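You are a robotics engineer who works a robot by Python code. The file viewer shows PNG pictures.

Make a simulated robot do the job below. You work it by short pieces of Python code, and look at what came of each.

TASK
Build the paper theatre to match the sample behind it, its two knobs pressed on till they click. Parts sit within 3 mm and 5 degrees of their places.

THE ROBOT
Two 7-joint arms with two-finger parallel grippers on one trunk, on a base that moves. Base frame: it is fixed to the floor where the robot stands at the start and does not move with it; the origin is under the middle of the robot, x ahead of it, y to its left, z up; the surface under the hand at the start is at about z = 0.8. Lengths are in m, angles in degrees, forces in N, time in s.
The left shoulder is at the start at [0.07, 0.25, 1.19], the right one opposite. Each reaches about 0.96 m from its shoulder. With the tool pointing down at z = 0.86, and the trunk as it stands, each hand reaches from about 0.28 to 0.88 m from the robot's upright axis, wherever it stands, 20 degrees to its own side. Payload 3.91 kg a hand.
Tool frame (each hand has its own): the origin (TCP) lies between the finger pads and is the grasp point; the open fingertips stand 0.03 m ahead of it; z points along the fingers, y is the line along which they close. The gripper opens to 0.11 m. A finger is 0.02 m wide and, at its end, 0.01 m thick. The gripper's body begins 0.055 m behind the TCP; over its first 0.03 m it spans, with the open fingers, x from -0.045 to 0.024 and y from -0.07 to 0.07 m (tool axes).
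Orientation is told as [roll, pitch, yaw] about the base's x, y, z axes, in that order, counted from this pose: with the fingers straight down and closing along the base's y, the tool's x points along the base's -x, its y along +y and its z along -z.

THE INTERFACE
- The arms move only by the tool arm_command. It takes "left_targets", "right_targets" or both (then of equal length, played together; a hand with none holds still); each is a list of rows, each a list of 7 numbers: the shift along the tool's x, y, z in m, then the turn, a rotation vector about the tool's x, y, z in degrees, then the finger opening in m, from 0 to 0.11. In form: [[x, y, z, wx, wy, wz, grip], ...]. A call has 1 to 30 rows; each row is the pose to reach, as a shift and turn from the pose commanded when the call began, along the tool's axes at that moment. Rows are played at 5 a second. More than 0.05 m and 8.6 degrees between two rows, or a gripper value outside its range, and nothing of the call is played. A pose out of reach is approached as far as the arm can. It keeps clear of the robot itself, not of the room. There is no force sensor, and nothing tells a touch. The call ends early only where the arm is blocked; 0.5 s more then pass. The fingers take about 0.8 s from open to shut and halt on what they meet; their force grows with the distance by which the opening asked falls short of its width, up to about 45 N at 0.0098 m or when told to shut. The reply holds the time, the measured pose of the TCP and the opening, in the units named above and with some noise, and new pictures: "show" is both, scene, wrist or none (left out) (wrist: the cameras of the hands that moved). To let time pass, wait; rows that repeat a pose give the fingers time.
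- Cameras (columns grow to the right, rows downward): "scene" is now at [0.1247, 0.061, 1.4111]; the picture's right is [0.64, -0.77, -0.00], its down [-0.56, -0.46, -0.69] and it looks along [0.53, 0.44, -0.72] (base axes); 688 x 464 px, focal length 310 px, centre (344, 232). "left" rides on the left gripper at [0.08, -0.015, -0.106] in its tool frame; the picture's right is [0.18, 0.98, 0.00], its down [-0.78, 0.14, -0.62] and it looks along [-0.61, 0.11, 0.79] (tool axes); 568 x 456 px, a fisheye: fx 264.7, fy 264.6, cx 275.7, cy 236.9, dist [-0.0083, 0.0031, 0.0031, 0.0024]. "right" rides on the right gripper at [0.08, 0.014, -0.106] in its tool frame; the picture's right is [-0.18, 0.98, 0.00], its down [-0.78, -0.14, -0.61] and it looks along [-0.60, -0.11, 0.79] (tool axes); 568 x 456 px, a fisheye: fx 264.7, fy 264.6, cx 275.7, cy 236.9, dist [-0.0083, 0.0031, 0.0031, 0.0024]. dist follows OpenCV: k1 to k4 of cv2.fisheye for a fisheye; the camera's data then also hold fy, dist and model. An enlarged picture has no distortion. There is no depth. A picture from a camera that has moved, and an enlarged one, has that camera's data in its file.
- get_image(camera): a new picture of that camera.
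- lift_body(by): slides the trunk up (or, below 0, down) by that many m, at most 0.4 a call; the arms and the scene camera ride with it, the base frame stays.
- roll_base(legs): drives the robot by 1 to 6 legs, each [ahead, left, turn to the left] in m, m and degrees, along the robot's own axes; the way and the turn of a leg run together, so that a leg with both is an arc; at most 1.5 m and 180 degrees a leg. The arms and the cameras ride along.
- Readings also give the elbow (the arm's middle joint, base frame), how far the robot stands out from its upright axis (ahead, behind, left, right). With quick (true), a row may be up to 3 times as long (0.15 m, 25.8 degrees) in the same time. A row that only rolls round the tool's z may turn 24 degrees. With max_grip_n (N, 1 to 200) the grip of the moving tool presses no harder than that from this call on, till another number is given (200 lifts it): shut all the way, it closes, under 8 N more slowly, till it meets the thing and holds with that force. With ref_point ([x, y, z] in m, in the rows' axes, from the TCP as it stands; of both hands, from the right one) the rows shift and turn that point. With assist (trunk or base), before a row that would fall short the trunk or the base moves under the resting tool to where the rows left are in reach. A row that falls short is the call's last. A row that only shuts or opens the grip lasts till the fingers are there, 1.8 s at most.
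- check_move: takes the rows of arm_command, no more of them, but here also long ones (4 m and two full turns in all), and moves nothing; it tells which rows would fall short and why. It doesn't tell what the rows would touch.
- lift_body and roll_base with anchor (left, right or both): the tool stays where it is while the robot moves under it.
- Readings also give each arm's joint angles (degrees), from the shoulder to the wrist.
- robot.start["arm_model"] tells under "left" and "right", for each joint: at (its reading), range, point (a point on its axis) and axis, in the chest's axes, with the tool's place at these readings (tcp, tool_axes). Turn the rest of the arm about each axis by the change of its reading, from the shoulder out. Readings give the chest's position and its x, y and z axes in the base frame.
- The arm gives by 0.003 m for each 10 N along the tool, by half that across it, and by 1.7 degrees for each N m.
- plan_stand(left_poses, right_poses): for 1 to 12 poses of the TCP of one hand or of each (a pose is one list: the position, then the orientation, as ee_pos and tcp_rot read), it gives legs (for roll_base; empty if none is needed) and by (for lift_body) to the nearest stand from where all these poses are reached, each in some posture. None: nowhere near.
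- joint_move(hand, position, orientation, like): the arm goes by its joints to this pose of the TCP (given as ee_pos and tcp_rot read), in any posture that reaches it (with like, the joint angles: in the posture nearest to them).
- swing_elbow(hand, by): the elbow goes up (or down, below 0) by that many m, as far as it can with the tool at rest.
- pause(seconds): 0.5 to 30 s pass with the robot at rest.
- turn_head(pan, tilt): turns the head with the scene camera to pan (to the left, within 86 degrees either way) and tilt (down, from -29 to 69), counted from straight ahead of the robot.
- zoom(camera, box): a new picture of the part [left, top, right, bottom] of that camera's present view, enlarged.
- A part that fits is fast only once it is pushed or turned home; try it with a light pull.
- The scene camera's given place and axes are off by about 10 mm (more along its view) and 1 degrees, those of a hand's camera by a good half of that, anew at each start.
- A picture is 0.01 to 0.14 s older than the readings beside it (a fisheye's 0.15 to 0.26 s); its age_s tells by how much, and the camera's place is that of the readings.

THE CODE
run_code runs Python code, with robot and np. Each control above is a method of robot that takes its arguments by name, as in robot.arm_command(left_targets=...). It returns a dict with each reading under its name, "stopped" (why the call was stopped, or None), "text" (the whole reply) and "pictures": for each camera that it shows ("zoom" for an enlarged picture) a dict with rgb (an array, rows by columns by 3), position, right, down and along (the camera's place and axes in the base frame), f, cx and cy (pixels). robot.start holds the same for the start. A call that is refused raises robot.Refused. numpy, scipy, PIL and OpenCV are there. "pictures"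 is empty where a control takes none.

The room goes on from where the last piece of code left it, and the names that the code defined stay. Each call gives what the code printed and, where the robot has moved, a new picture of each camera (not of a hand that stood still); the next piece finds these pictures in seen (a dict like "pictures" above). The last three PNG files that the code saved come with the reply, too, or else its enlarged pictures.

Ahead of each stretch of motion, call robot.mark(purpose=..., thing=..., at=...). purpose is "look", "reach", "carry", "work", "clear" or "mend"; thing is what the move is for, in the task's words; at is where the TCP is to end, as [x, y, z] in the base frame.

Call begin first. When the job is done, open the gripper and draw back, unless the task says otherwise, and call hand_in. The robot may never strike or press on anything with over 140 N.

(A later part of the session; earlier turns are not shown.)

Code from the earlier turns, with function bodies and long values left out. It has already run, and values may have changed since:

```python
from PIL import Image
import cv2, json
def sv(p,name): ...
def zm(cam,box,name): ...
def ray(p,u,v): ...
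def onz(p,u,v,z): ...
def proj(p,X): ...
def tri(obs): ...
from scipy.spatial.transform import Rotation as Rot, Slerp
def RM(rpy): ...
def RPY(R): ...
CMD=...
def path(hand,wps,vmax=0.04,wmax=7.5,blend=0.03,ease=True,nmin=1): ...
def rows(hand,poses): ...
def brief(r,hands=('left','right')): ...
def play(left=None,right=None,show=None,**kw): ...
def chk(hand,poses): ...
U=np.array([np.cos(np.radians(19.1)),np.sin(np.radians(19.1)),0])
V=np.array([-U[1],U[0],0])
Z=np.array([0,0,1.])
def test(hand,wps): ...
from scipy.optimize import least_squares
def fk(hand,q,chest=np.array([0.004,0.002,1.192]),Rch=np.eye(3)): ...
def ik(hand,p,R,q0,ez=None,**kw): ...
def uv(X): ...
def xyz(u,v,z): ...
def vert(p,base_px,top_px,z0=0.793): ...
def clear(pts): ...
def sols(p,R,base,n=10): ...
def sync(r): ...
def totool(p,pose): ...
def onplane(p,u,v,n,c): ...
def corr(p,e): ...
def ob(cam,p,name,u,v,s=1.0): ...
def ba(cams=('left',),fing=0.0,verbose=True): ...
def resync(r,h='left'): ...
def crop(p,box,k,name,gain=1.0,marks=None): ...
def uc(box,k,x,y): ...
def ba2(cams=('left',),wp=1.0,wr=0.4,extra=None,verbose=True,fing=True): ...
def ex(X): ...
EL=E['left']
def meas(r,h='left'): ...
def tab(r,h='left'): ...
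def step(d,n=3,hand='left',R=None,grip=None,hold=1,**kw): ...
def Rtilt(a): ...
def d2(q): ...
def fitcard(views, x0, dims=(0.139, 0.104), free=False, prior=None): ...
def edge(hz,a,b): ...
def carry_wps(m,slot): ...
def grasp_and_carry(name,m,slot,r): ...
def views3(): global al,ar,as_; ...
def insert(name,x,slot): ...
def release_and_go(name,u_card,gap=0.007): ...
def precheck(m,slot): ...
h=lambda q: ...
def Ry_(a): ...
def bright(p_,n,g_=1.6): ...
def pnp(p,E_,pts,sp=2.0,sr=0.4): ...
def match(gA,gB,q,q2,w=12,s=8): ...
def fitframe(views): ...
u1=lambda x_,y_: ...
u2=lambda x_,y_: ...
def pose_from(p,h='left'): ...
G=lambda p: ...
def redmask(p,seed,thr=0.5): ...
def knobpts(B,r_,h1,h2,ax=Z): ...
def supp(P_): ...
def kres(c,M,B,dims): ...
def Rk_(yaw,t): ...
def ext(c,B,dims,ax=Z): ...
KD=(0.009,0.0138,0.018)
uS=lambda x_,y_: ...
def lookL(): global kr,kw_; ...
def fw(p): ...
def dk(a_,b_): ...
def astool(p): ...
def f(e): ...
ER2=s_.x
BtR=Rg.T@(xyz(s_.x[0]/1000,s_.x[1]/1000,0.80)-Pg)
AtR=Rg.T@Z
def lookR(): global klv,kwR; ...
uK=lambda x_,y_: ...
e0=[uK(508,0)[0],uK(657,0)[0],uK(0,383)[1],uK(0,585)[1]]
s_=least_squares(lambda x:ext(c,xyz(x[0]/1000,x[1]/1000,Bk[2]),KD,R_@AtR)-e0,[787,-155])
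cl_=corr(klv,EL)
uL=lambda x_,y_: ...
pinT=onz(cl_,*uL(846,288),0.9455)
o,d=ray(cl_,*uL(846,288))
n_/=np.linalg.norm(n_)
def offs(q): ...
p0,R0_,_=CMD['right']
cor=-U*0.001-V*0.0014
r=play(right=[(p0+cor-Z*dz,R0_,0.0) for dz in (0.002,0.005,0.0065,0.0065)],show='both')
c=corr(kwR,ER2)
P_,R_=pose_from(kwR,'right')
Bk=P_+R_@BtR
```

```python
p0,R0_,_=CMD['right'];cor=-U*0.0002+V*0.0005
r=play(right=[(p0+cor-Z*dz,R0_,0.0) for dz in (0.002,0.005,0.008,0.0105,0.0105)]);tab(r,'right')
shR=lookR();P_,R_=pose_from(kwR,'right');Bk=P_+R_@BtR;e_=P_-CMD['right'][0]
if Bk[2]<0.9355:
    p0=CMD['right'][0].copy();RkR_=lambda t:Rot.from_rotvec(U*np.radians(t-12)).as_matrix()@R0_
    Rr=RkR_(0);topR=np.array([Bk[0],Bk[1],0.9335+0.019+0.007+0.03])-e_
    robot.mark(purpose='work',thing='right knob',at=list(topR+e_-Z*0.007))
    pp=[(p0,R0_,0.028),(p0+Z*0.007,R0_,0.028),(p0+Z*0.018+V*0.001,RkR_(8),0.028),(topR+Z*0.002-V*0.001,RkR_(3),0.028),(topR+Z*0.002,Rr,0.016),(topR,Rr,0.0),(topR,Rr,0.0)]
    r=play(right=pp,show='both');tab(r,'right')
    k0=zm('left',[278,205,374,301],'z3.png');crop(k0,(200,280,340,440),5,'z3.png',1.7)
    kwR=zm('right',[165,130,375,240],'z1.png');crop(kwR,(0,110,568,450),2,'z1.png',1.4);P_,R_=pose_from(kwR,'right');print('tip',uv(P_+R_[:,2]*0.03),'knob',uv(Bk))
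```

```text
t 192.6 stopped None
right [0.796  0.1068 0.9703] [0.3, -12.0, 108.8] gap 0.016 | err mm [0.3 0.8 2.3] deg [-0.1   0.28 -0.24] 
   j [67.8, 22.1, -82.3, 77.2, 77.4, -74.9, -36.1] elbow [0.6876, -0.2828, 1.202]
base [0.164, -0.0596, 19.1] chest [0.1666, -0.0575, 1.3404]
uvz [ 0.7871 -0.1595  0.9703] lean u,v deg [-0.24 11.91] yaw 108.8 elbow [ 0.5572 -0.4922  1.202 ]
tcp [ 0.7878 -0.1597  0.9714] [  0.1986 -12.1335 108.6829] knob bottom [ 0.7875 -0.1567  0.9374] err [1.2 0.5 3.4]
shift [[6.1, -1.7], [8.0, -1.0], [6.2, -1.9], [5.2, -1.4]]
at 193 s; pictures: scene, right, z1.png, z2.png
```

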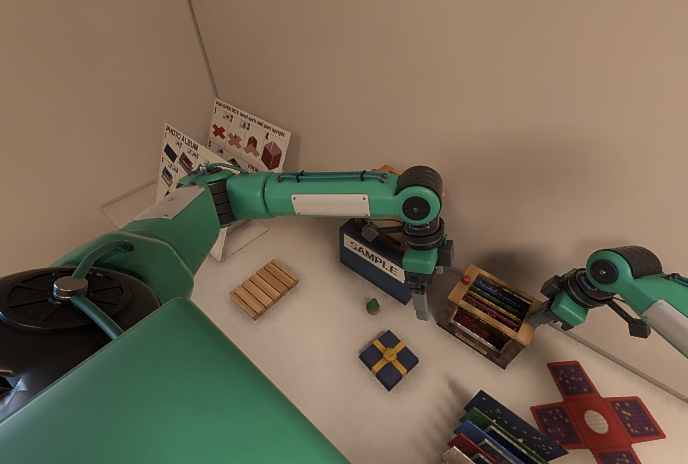

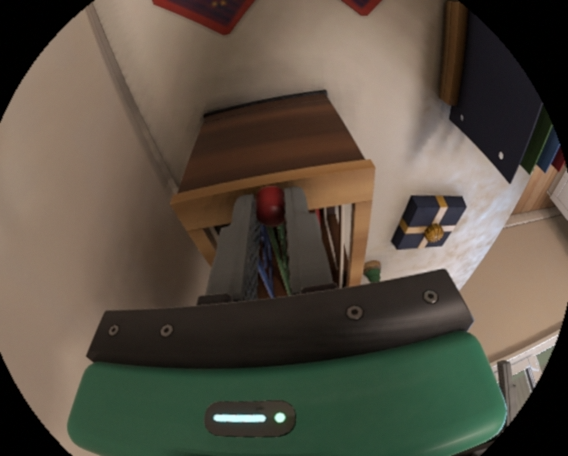

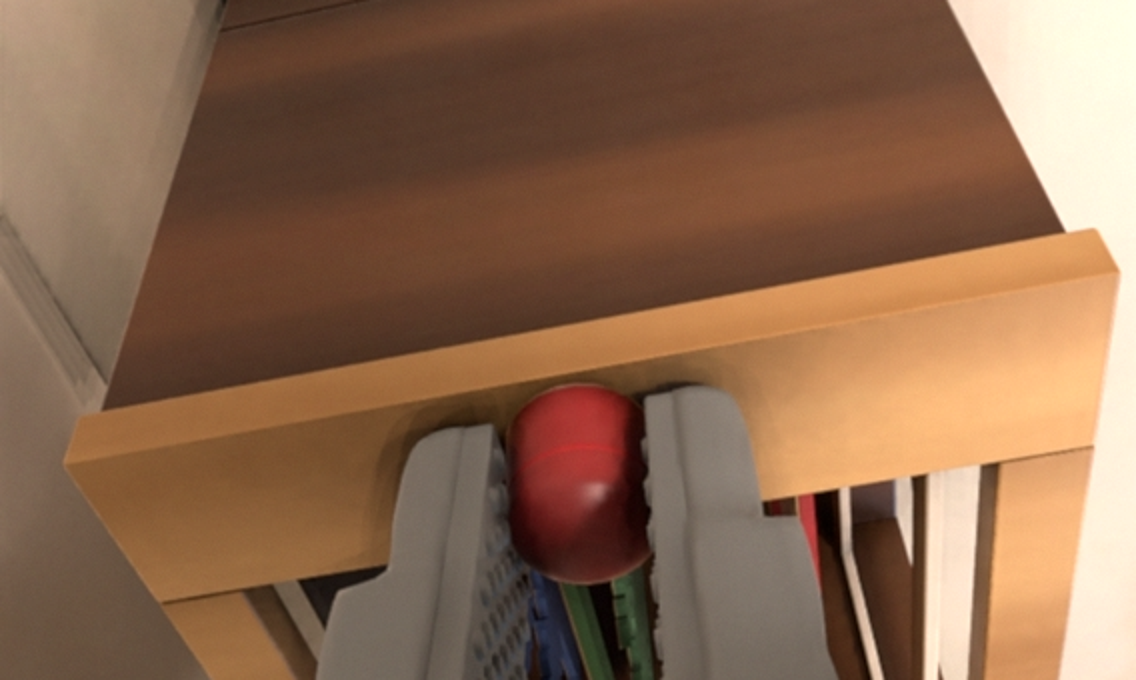

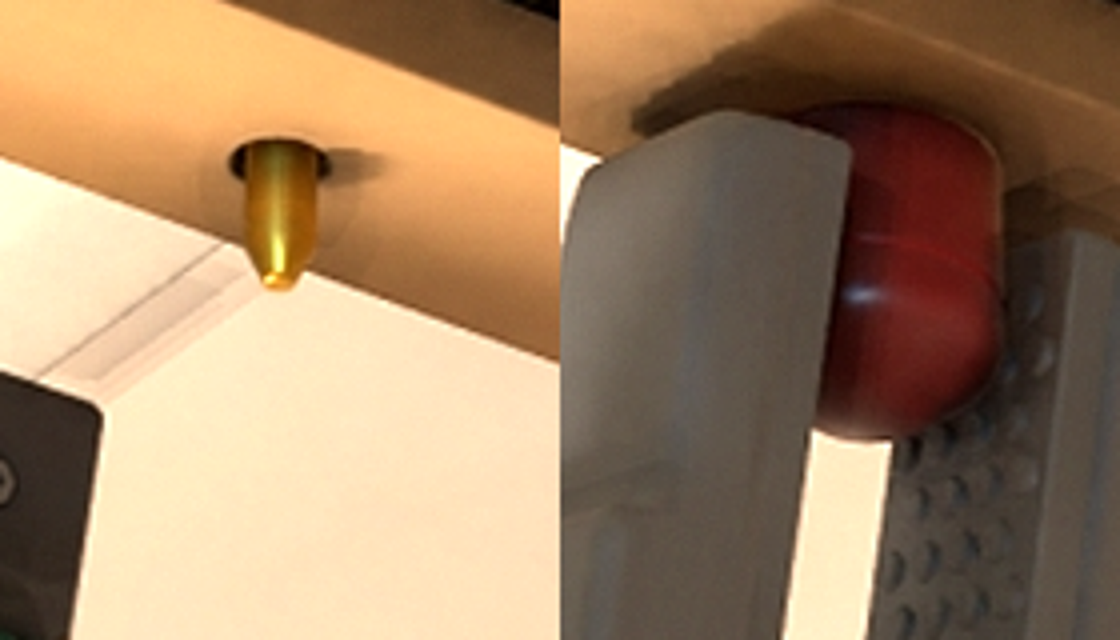

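```python
p0,R0_,_=CMD['right'];p0=p0.copy();RkR_=lambda t:Rot.from_rotvec(U*np.radians(t-12)).as_matrix()@R0_
Rr=RkR_(0);topR=xyz(0.7868-0.0005,-0.1566-0.0005,0.9365+0.019+0.007+0.03)
robot.mark(purpose='work',thing='right knob',at=list(topR-Z*0.007))
pp=[(p0+Z*0.002,R0_,0.028),(p0+Z*0.01,R0_,0.028),(p0+Z*0.021+V*0.001,RkR_(8),0.028),(topR+Z*0.002-V*0.001,RkR_(3),0.028),(topR+Z*0.002,Rr,0.016),(topR,Rr,0.0),(topR,Rr,0.0)]
r=play(right=pp,show='both');tab(r,'right')
k0=zm('left',[278,205,374,301],'z2.png');crop(k0,(200,280,340,440),5,'z2.png',1.7)
kwR=zm('right',[165,130,375,240],'z1.png');crop(kwR,(0,110,568,450),2,'z1.png',1.4);P_,R_=pose_from(kwR,'right');print('tip',uv(P_+R_[:,2]*0.03))
```

```text
t 194.1 stopped None
right [0.7942 0.1099 0.9923] [0.2, 0.2, 108.9] gap 0.0001 | err mm [-0.2  1.1 -0.2] deg [-0.25  0.12 -0.2 ] 
   j [72.6, 17.7, -86.2, 76.1, 74.1, -84.6, -31.0] elbow [0.6964, -0.2477, 1.2266]
base [0.164, -0.0595, 19.1] chest [0.1682, -0.0565, 1.3389]
uvz [ 0.7864 -0.156   0.9923] lean u,v deg [-0.2 -0.2] yaw 108.9 elbow [ 0.577  -0.4619  1.2266]
tip [ 0.7868 -0.1555  0.9617]
at 194 s; pictures: scene, right, z2.png, z1.png
```

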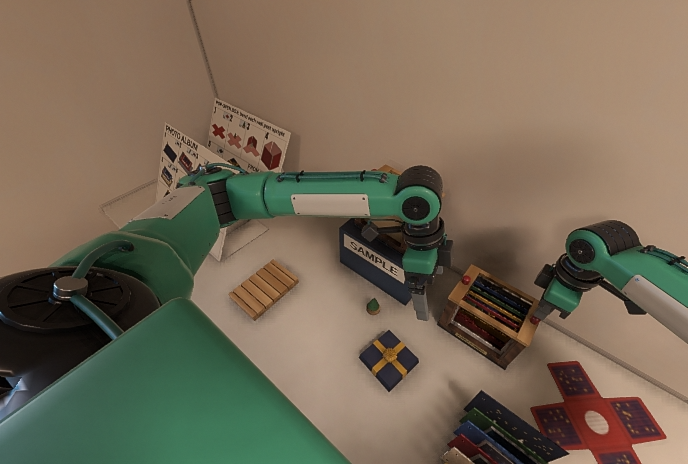

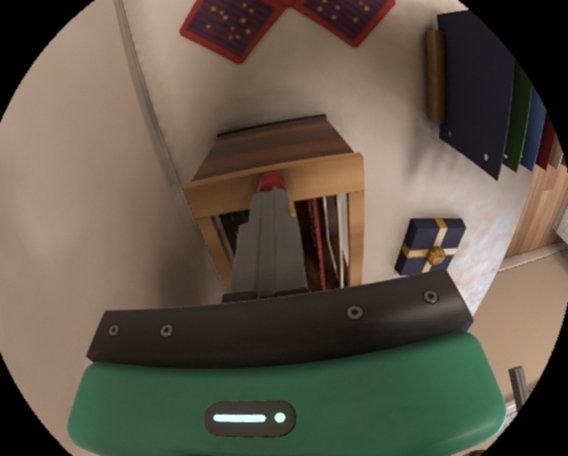

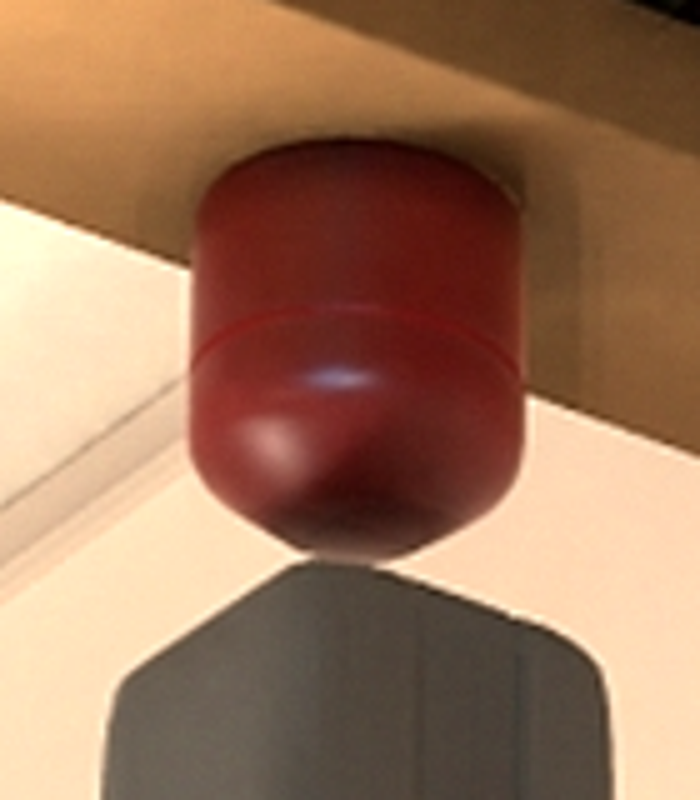

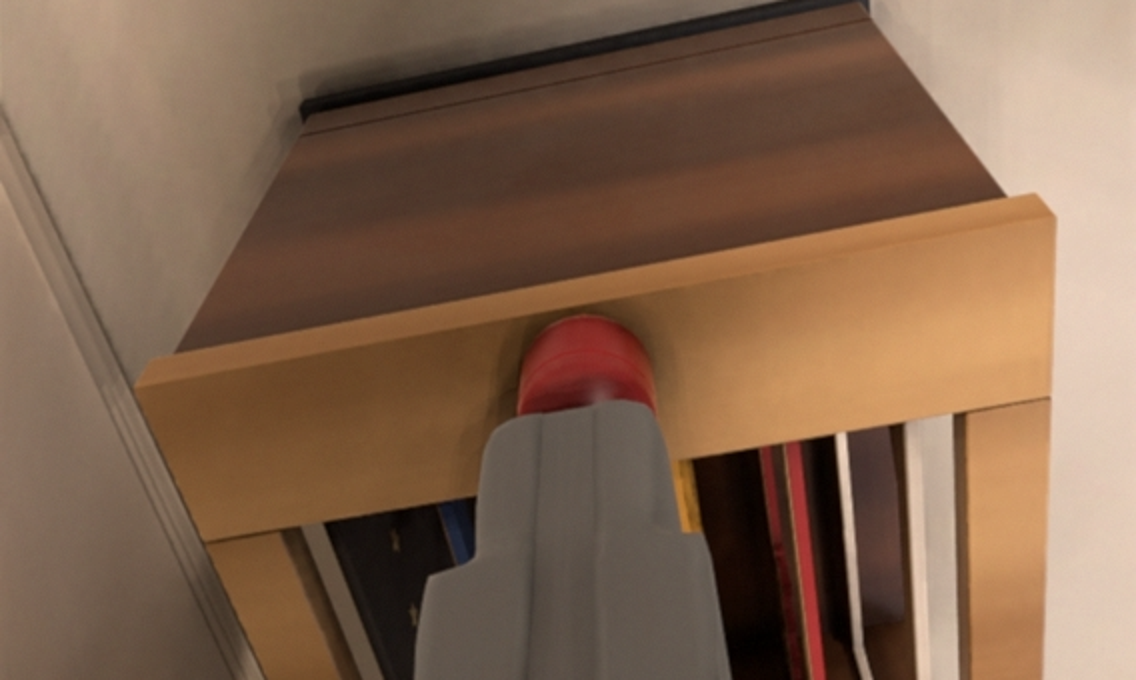

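```python
robot.mark(purpose='work',thing='right knob',at=list(xyz(0.7868,-0.1566,0.985)))
ptop=CMD['right'][0]-V*0.0005
r=play(right=[(ptop-Z*dz,Rr,0.0) for dz in (0.004,0.008,0.012,0.016,0.0195,0.021,0.021,0.021)]);tab(r,'right')
k1=zm('left',[278,205,374,301],'t.png')
pp=[(ptop-Z*0.011,Rr,0.0),(ptop-Z*0.002,Rr,0.0),(ptop-Z*0.001,Rr,0.03),(ptop-Z*0.001,Rr,0.03),(ptop-Z*0.009,Rr,0.03),(ptop-Z*0.017,Rr,0.028),(ptop-Z*0.0205,Rr,0.026),(ptop-Z*0.0205,Rr,0.026)]
r=play(right=pp);tab(r,'right')
pg=CMD['right'][0].copy()
r=play(right=[(pg,Rr,0.0)]*2,max_grip_n=2);tab(r,'right')
k2=zm('left',[278,205,374,301],'t.png')
r=play(right=[(pg+Z*dz,Rr,0.0) for dz in (0.002,0.004,0.0055,0.0055,0.0055)],show='both');tab(r,'right')
k3=zm('left',[278,205,374,301],'t.png')
A=np.concatenate([k['rgb'][280:440,215:335] for k in (k1,k2,k3)],1)
Image.fromarray(np.clip(A*1.8,0,255).astype(np.uint8)).resize((1260,560),Image.BICUBIC).save('z2.png')
for k in (k1,k2,k3):
    sh=np.array(match(G(k0),G(k),(282,255),(282,255))[0])-(282,255);print('frame',sh.round(2),'knob base',(np.array(match(G(k0),G(k),(285,312),(285+sh[0],312+sh[1]),w=9,s=8)[0])-(285,312)-sh).round(2))
kwR=zm('right',[165,130,375,240],'z1.png');crop(kwR,(0,110,568,450),2,'z1.png',1.4)
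```

```text
t 195.8 stopped None
right [0.7959 0.1099 0.986 ] [0.0, 0.1, 108.9] gap 0.0001 | err mm [ 1.3  1.5 14.5] deg [-0.09 -0.03 -0.2 ] 
   j [72.5, 17.3, -87.3, 74.8, 74.4, -83.3, -31.6] elbow [0.6941, -0.2462, 1.2225]
base [0.164, -0.0595, 19.1] chest [0.1647, -0.0585, 1.3406]
uvz [ 0.788  -0.1566  0.986 ] lean u,v deg [-0.  -0.1] yaw 108.9 elbow [ 0.5753 -0.4598  1.2225]
t 197.5 stopped None
right [0.7949 0.1101 0.9712] [0.3, 0.3, 109.1] gap 0.0261 | err mm [ 0.3  1.7 -0.8] deg [-0.38  0.19 -0.  ] 
   j [71.4, 17.3, -87.4, 74.7, 73.5, -82.8, -31.6] elbow [0.6911, -0.2446, 1.2164]
base [0.164, -0.0595, 19.1] chest [0.1679, -0.0562, 1.3397]
uvz [ 0.7872 -0.1561  0.9712] lean u,v deg [-0.3 -0.3] yaw 109.1 elbow [ 0.573  -0.4573  1.2164]
t 198.7 stopped None
right [0.7952 0.1103 0.9715] [0.2, 0.3, 109.1] gap 0.0169 | err mm [ 0.6  1.9 -0.5] deg [-0.35  0.09 -0.  ] 
   j [71.4, 17.3, -87.3, 74.7, 73.4, -82.8, -31.5] elbow [0.6925, -0.2436, 1.2208]
base [0.164, -0.0595, 19.1] chest [0.1681, -0.0564, 1.3398]
uvz [ 0.7875 -0.156   0.9715] lean u,v deg [-0.2 -0.3] yaw 109.1 elbow [ 0.5747 -0.4568  1.2208]
t 200.2 stopped None
right [0.7956 0.11   0.9776] [0.1, 0.2, 109.0] gap 0.0173 | err mm [1.  1.6 0.1] deg [-0.22  0.03 -0.1 ] 
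   j [71.7, 17.5, -87.0, 75.3, 73.6, -83.2, -31.4] elbow [0.6916, -0.2479, 1.2192]
base [0.164, -0.0595, 19.1] chest [0.1679, -0.0563, 1.3398]
uvz [ 0.7878 -0.1564  0.9776] lean u,v deg [-0.1 -0.2] yaw 109.0 elbow [ 0.5724 -0.4606  1.2192]
frame [ 6.36 -0.71] knob base [ 0.14 -0.17]
frame [ 0.91 -1.  ] knob base [-8. -3.]
frame [-0.31  0.05] knob base [-8.  1.]
at 200 s; pictures: scene, right, t.png, z2.png, z1.png
```

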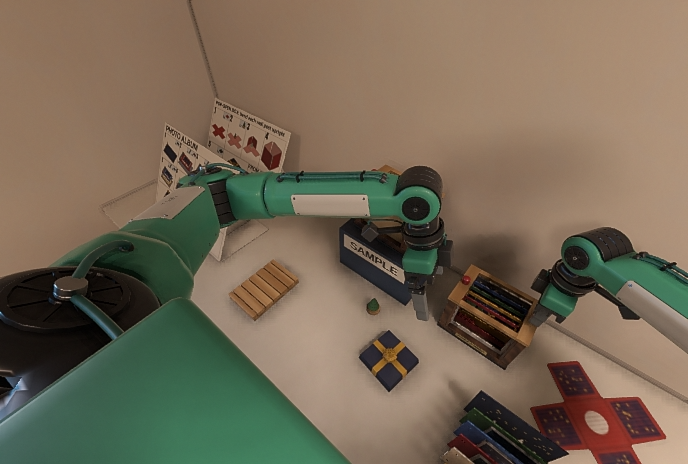

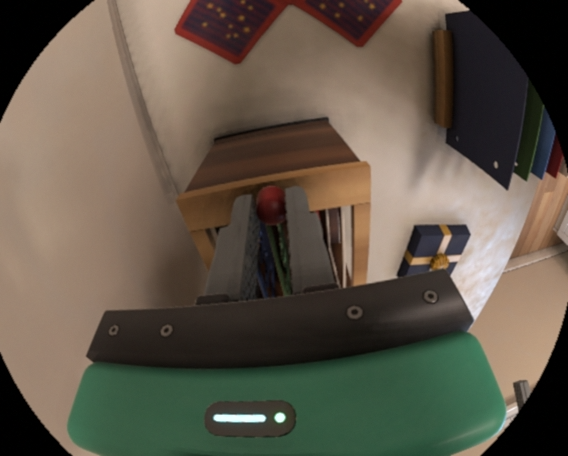

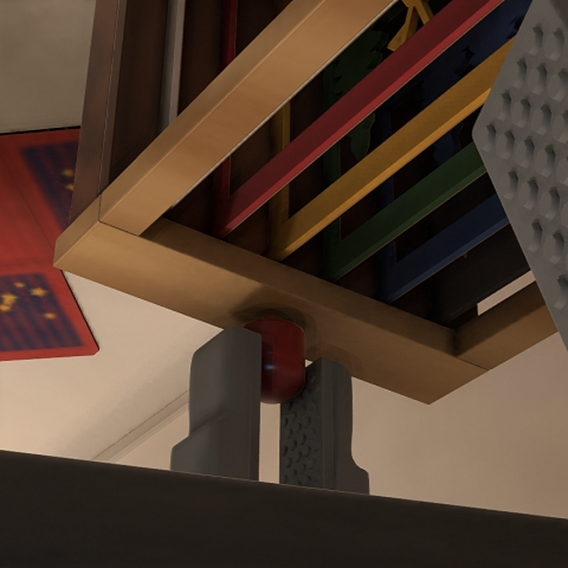

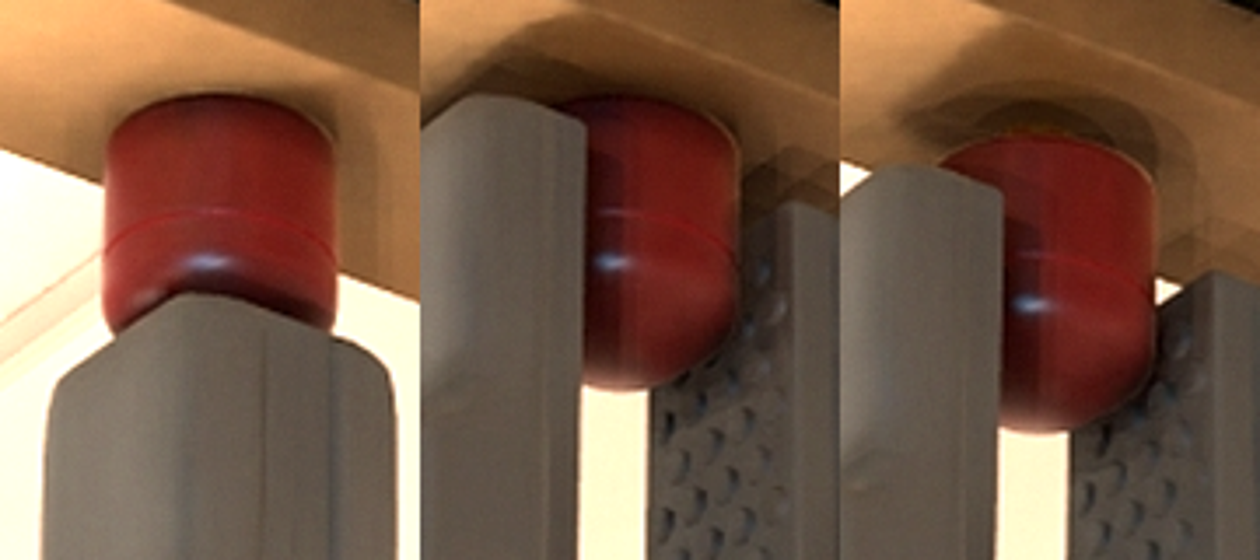

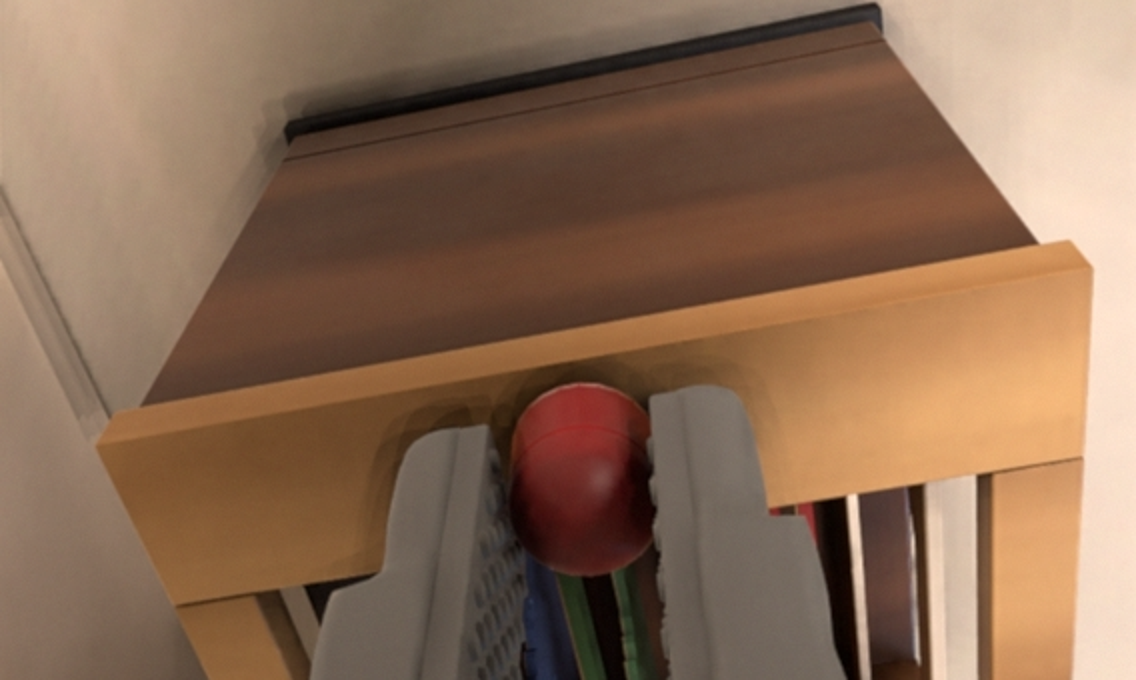

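```python
robot.mark(purpose='mend',thing='right knob',at=list(xyz(0.7873,-0.1563,0.984)))
r=play(right=[(pg+Z*0.002,Rr,0.022),(pg,Rr,0.022),(pg,Rr,0.0),(pg,Rr,0.0)],max_grip_n=200);tab(r,'right')
k4=zm('left',[278,205,374,301],'t.png');kwS=zm('right',[165,130,375,240],'t.png')
r=play(right=[(pg+Z*dz,Rr,0.0) for dz in (0.004,0.009,0.013,0.013)],show='both');tab(r,'right')
k5=zm('left',[278,205,374,301],'t.png')
A=np.concatenate([k['rgb'][280:440,200:340] for k in (k4,k5)],1)
Image.fromarray(np.clip(A*1.8,0,255).astype(np.uint8)).resize((1120,640),Image.BICUBIC).save('z2.png')
kwR=zm('right',[165,130,375,240],'z1.png');crop(kwR,(0,110,568,450),2,'z1.png',1.4);crop(kwS,(0,110,568,450),2,'t.png',1.4)
print(uv(pose_from(kwS,'right')[0]),uv(pose_from(kwR,'right')[0]))
```

```text
t 201.9 stopped None
right [0.7943 0.111  0.9703] [0.3, 0.2, 109.1] gap 0.0161 | err mm [-0.3  2.6 -1.7] deg [-0.29  0.22 -0.  ] 
   j [71.3, 17.3, -87.2, 74.7, 73.4, -82.8, -31.7] elbow [0.6922, -0.2441, 1.2188]
base [0.164, -0.0595, 19.1] chest [0.1679, -0.0561, 1.3398]
uvz [ 0.7869 -0.155   0.9703] lean u,v deg [-0.3 -0.2] yaw 109.1 elbow [ 0.5742 -0.4572  1.2188]
t 202.8 stopped None
right [0.7948 0.1102 0.9835] [0.2, 0.2, 109.1] gap 0.0161 | err mm [ 0.2  1.8 -1.5] deg [-0.25  0.12 -0.  ] 
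   j [72.1, 17.6, -86.6, 75.6, 73.8, -84.0, -31.3] elbow [0.6962, -0.2459, 1.2229]
base [0.164, -0.0595, 19.1] chest [0.1679, -0.0562, 1.3398]
uvz [ 0.7871 -0.1559  0.9835] lean u,v deg [-0.2 -0.2] yaw 109.1 elbow [ 0.5774 -0.4602  1.2229]
[ 0.7871 -0.1551  0.9725] [ 0.7877 -0.1565  0.9848]
at 203 s; pictures: scene, right, z2.png, z1.png, t.png
```

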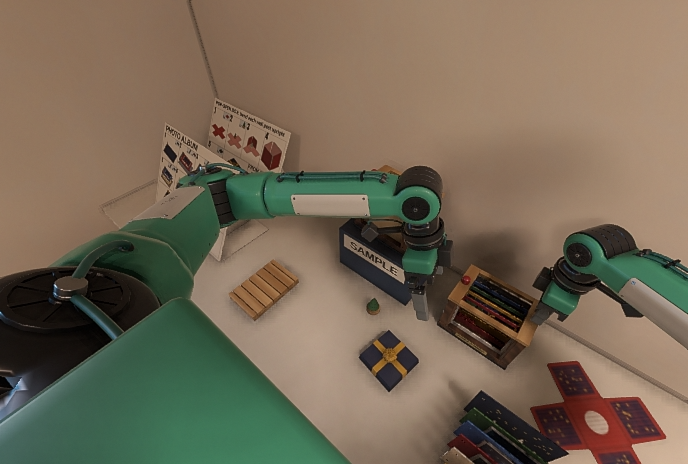

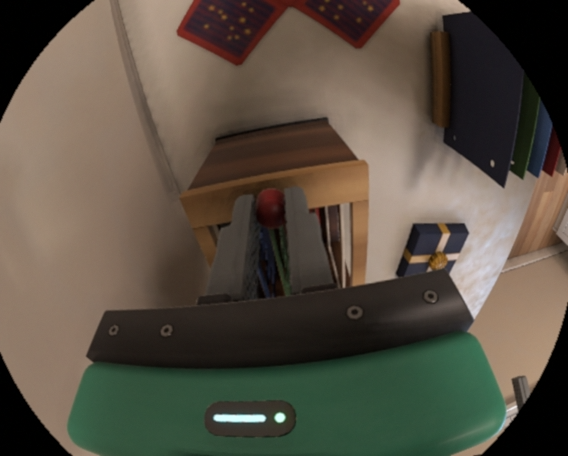

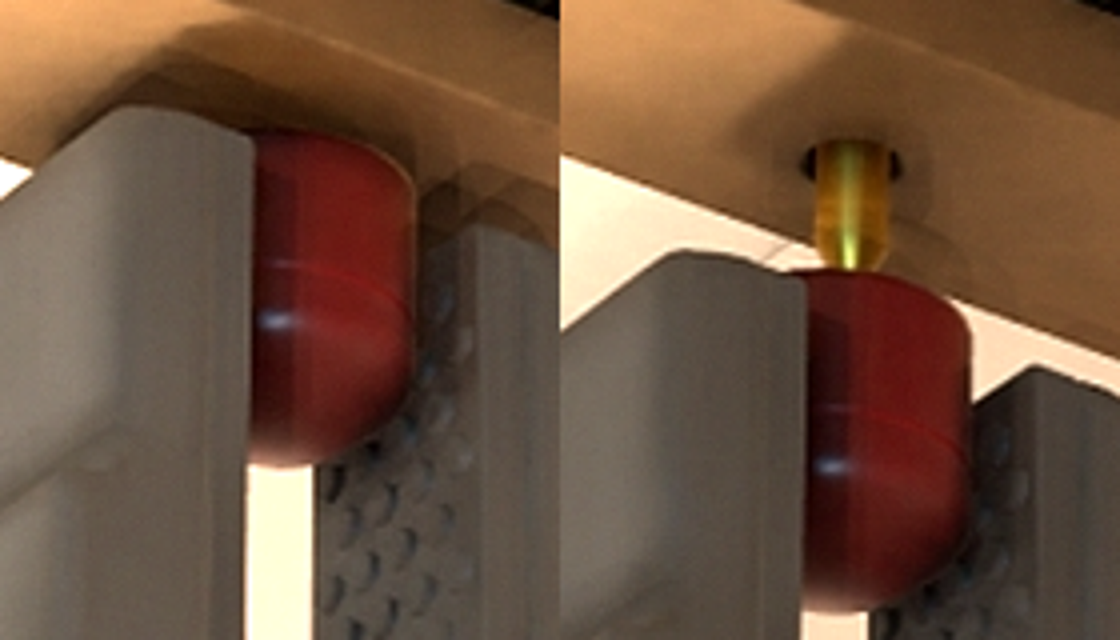

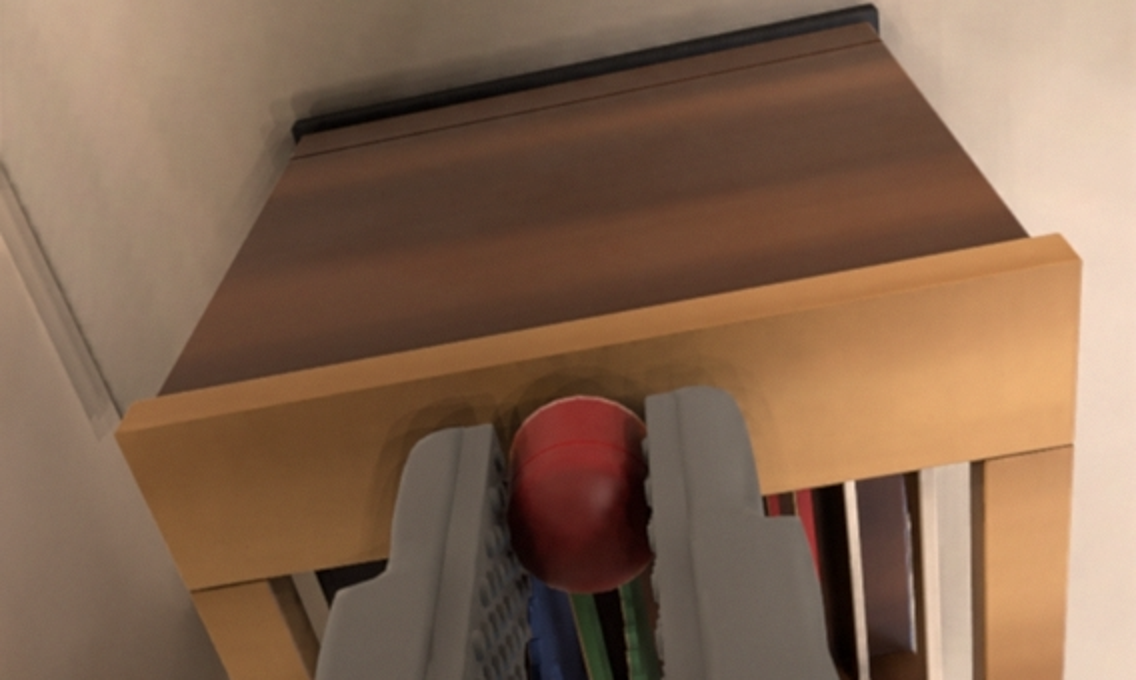

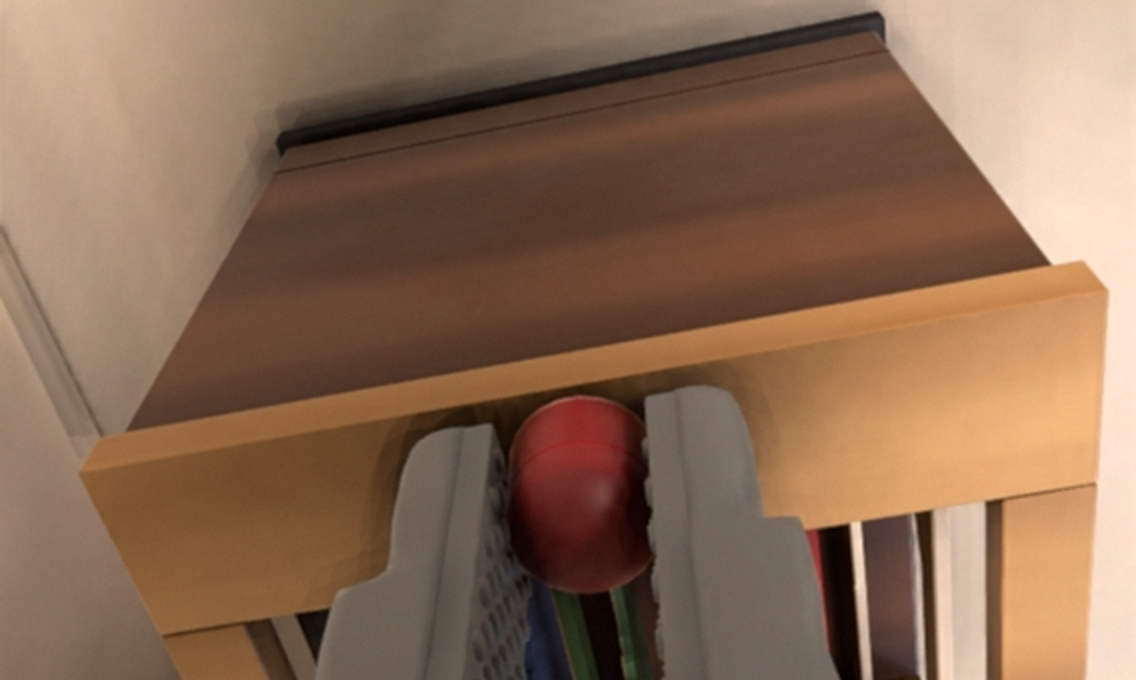

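```python
robot.mark(purpose='work',thing='right knob',at=list(xyz(0.7872,-0.1555,0.971)))
p0=CMD['right'][0].copy();cor=-U*0.0001+V*0.0011
r=play(right=[(p0+cor-Z*dz,Rr,0.0) for dz in (0.002,0.005,0.008,0.0105,0.0105)]);tab(r,'right')
P_=pose_from(robot.get_image(camera='right')['pictures']['right'],'right')[0];print(uv(P_),uv(P_-CMD['right'][0]))
if P_[2]<0.9765:
    r=play(right=[(p0+cor-Z*dz,Rr,0.0) for dz in (0.014,0.018,0.022,0.025,0.025,0.025)],show='both');tab(r,'right')
k6=zm('left',[278,205,374,301],'t.png')
def kcmp(ks_,name='z2.png'):
    out=[]
    for k in ks_:
        sh=np.array(match(G(k0),G(k),(282,255),(282,255))[0])-(282,255)
        im=cv2.warpAffine(k['rgb'],np.array([[1,0,-sh[0]],[0,1,-sh[1]]],np.float32),(568,568))[285:415,215:325]
        im=cv2.resize(np.clip(im*1.9,0,255).astype(np.uint8),None,fx=4,fy=4,interpolation=cv2.INTER_CUBIC);im[92,::6]=(0,255,0);im[432,::6]=(0,255,0);out.append(im)
    Image.fromarray(np.concatenate(out,1)).save(name)
kcmp((k1,k4,k6))
```

```text
t 203.9 stopped None
right [0.7935 0.11   0.9748] [0.2, 0.3, 109.1] gap 0.0161 | err mm [-0.6  0.6  0.3] deg [-0.35  0.09 -0.  ] 
   j [71.4, 17.3, -86.9, 75.0, 73.2, -83.3, -31.4] elbow [0.6923, -0.2457, 1.2191]
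base [0.164, -0.0595, 19.1] chest [0.1681, -0.0562, 1.3398]
uvz [ 0.7858 -0.1557  0.9748] lean u,v deg [-0.2 -0.3] yaw 109.1 elbow [ 0.5738 -0.4587  1.2191]
[ 0.7868 -0.1551  0.9764] [0.0006 0.0014 0.0019]
t 205.3 stopped None
right [0.7943 0.1105 0.9705] [0.1, 0.2, 108.9] gap 0.0162 | err mm [ 0.2  1.1 10.5] deg [-0.22  0.03 -0.2 ] 
   j [70.9, 16.9, -86.8, 74.0, 72.8, -82.7, -31.9] elbow [0.6902, -0.2424, 1.2121]
base [0.164, -0.0595, 19.1] chest [0.1656, -0.0574, 1.3408]
uvz [ 0.7867 -0.1555  0.9705] lean u,v deg [-0.1 -0.2] yaw 108.9 elbow [ 0.5729 -0.4549  1.2121]
at 205 s; pictures: scene, right, t.png, z2.png
```

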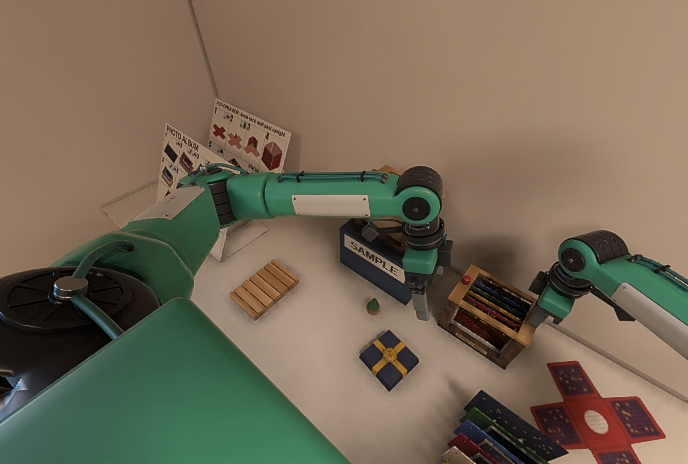

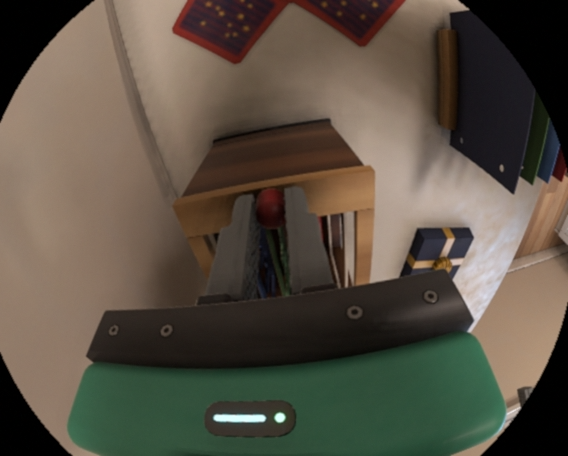

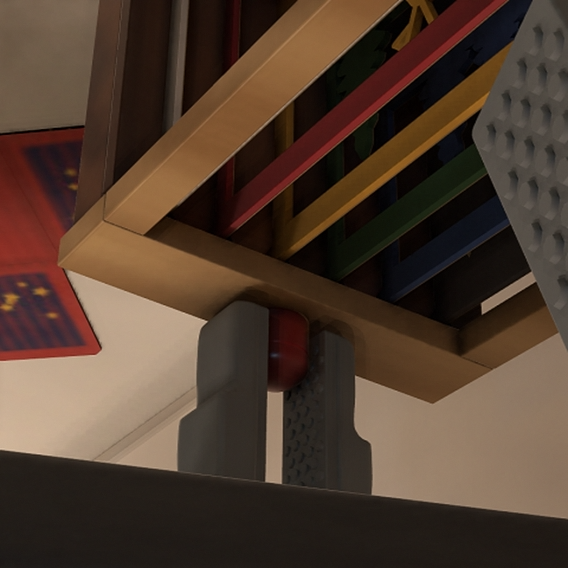

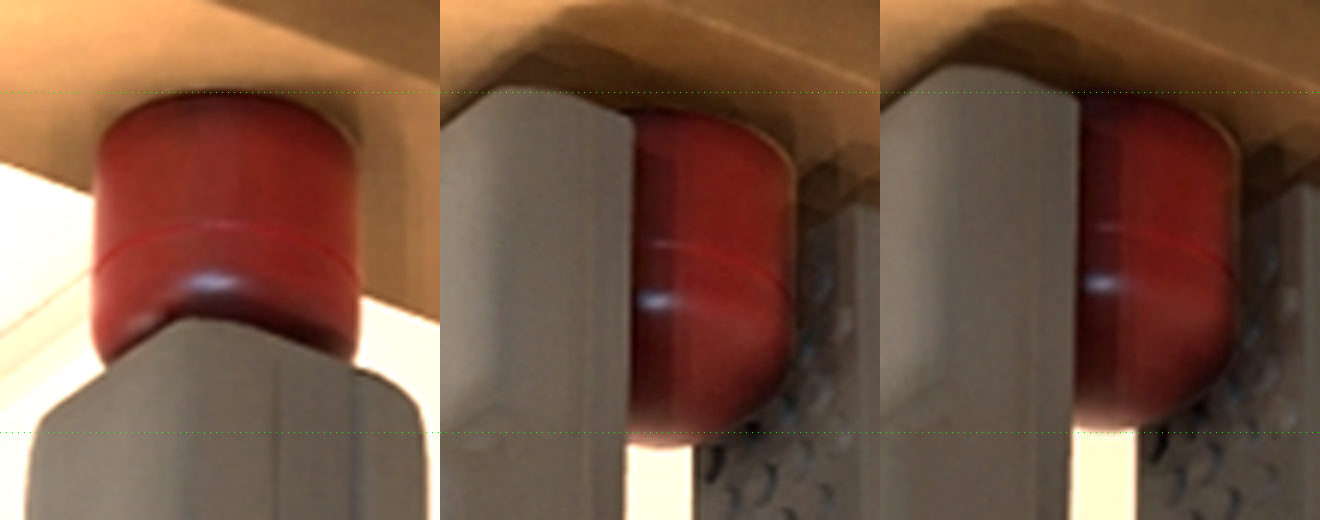

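```python
p0=CMD['right'][0].copy()
r=play(right=[(p0+Z*0.005,Rr,0.0),(p0+Z*0.0085,Rr,0.0),(p0+Z*0.0085,Rr,0.0),(p0+Z*0.0085,Rr,0.023),(p0+Z*0.011,Rr,0.023),(p0+Z*0.0115,Rr,0.023)]);tab(r,'right')
k7=zm('left',[278,205,374,301],'t.png')
pg=CMD['right'][0].copy()
r=play(right=[(pg,Rr,0.0)]*2,max_grip_n=1.5)
gaps=[r['right_finger_gap']]
for i in range(3): gaps.append(robot.pause(seconds=0.6)['right_finger_gap'])
print(gaps)
k8=zm('left',[278,205,374,301],'t.png')
r=play(right=[(pg+Z*dz,Rr,0.0) for dz in (0.0015,0.003,0.0045,0.0045,0.0045)],show='both');tab(r,'right')
k9=zm('left',[278,205,374,301],'t.png')
kcmp((k7,k8,k9))
```

```text
t 206.9 stopped None
right [0.794  0.1101 0.9709] [0.2, 0.3, 108.9] gap 0.0232 | err mm [-0.1  0.7 -0.6] deg [-0.35  0.09 -0.2 ] 
   j [71.6, 17.3, -87.8, 74.8, 73.7, -82.5, -31.4] elbow [0.692, -0.2424, 1.2174]
base [0.164, -0.0595, 19.1] chest [0.1685, -0.0564, 1.3401]
uvz [ 0.7863 -0.1558  0.9709] lean u,v deg [-0.2 -0.3] yaw 108.9 elbow [ 0.5746 -0.4555  1.2174]
t 207.9 stopped None
right [0.7943 0.1106 0.9709] [0.1, 0.2, 109.0] gap 0.0172 | err mm [ 0.2  1.2 -0.6] deg [-0.22  0.03 -0.1 ] 
   j [71.6, 17.4, -87.7, 74.9, 73.6, -82.2, -31.4] elbow [0.6956, -0.243, 1.2216]
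base [0.164, -0.0595, 19.1] chest [0.1685, -0.0565, 1.3401]
[0.0172, 0.0172, 0.0172, 0.0172]
t 210.8 stopped None
right [0.7944 0.1109 0.9748] [0.2, 0.3, 109.0] gap 0.0173 | err mm [ 0.3  1.5 -1.2] deg [-0.35  0.09 -0.1 ] 
   j [71.8, 17.4, -87.6, 75.1, 73.7, -82.7, -31.2] elbow [0.6935, -0.2451, 1.2204]
base [0.164, -0.0595, 19.1] chest [0.169, -0.0565, 1.3401]
uvz [ 0.787  -0.1551  0.9748] lean u,v deg [-0.2 -0.3] yaw 109.0 elbow [ 0.5751 -0.4585  1.2204]
at 211 s; pictures: scene, right, t.png, z2.png
```

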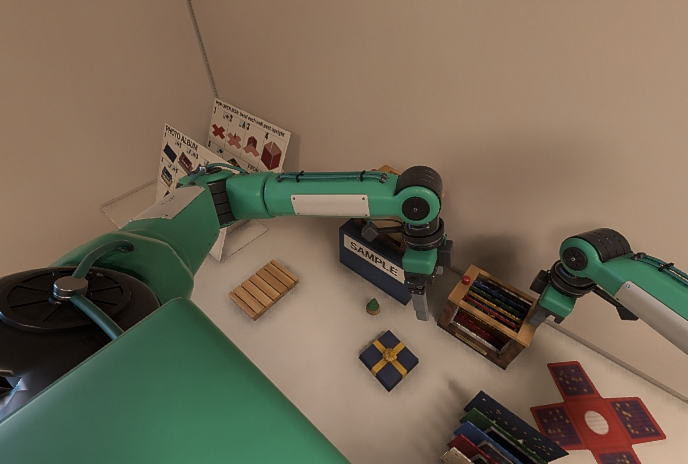

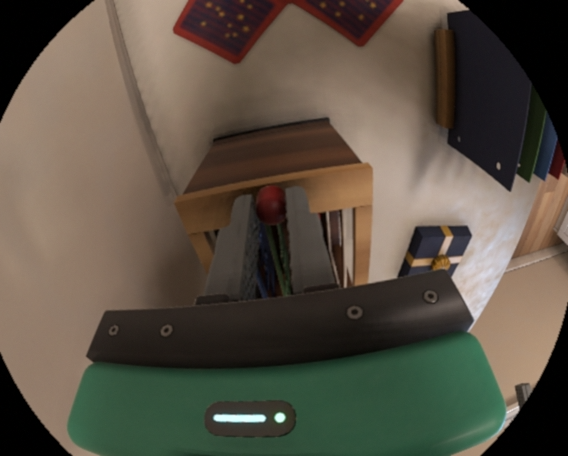

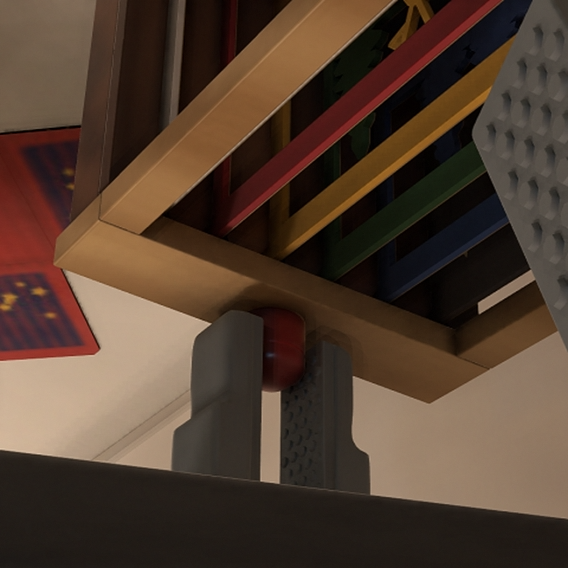

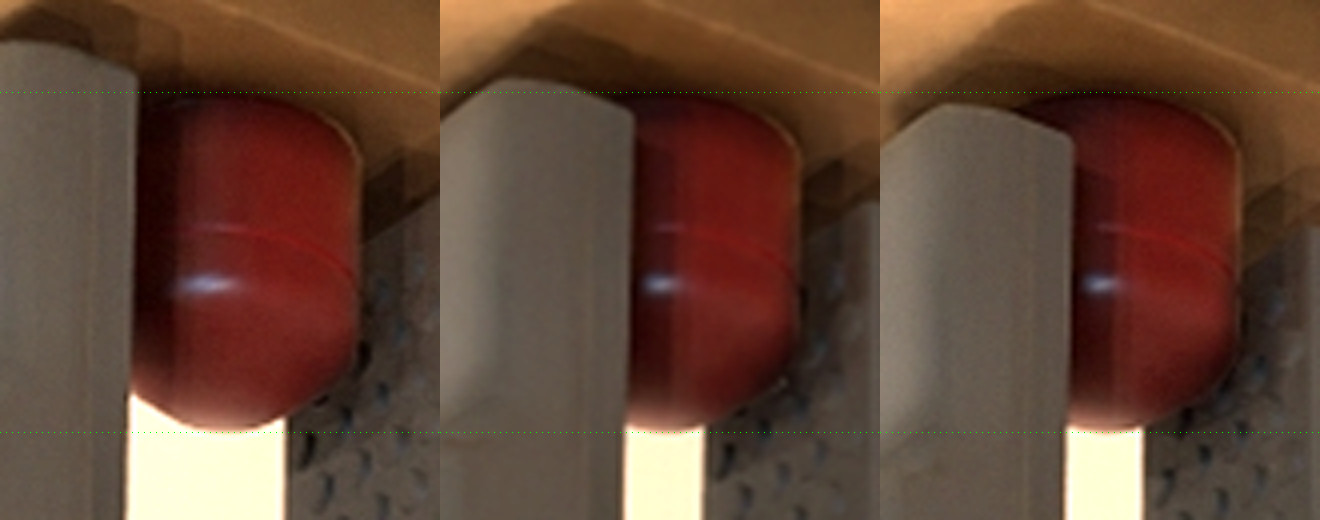

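```python
p0=CMD['right'][0].copy()
robot.mark(purpose='clear',thing='right knob',at=list(xyz(0.69,-0.29,1.08)))
pp=[(p0,Rr,0.032),(p0+Z*0.008,Rr,0.036),(p0+Z*0.024,Rr,0.042)]
sv_=[p0,Rr,CMD['right'][2]];CMD['right']=[pp[-1][0],Rr,0.042]
Rend=Rot.from_rotvec(U*np.radians(15)).as_matrix()@RM([0,0,95])
pp+=path('right',[(xyz(0.775,-0.175,1.04),Rr,0.06),(xyz(0.69,-0.29,1.08),Rend,0.11)],vmax=0.032,blend=0.03);CMD['right']=sv_
r=play(right=pp,show='both',max_grip_n=200)
fs=zm('scene',[425,250,565,375],'z1.png');bright(fs,'z1.png')
fl=zm('left',[283,165,443,285],'z2.png');bright(fl,'z2.png',1.7)
kE=zm('left',[278,205,374,301],'t.png');kcmp((k1,k4,kE),'z3.png')
```

```text
t 214.2 stopped None
right [ 0.7497 -0.0476  1.079 ] [3.7, -14.4, 94.6] gap 0.1098 | err mm [ 2.8  0.7 -1. ] deg [-0.13 -0.04  0.07] 
   j [70.4, 47.7, -75.8, 107.5, 85.1, -80.6, -18.4] elbow [0.6565, -0.4476, 1.2497]
base [0.164, -0.0595, 19.1] chest [0.1684, -0.0577, 1.3393]
at 214 s; pictures: scene, right, z2.png, t.png, z3.png
```

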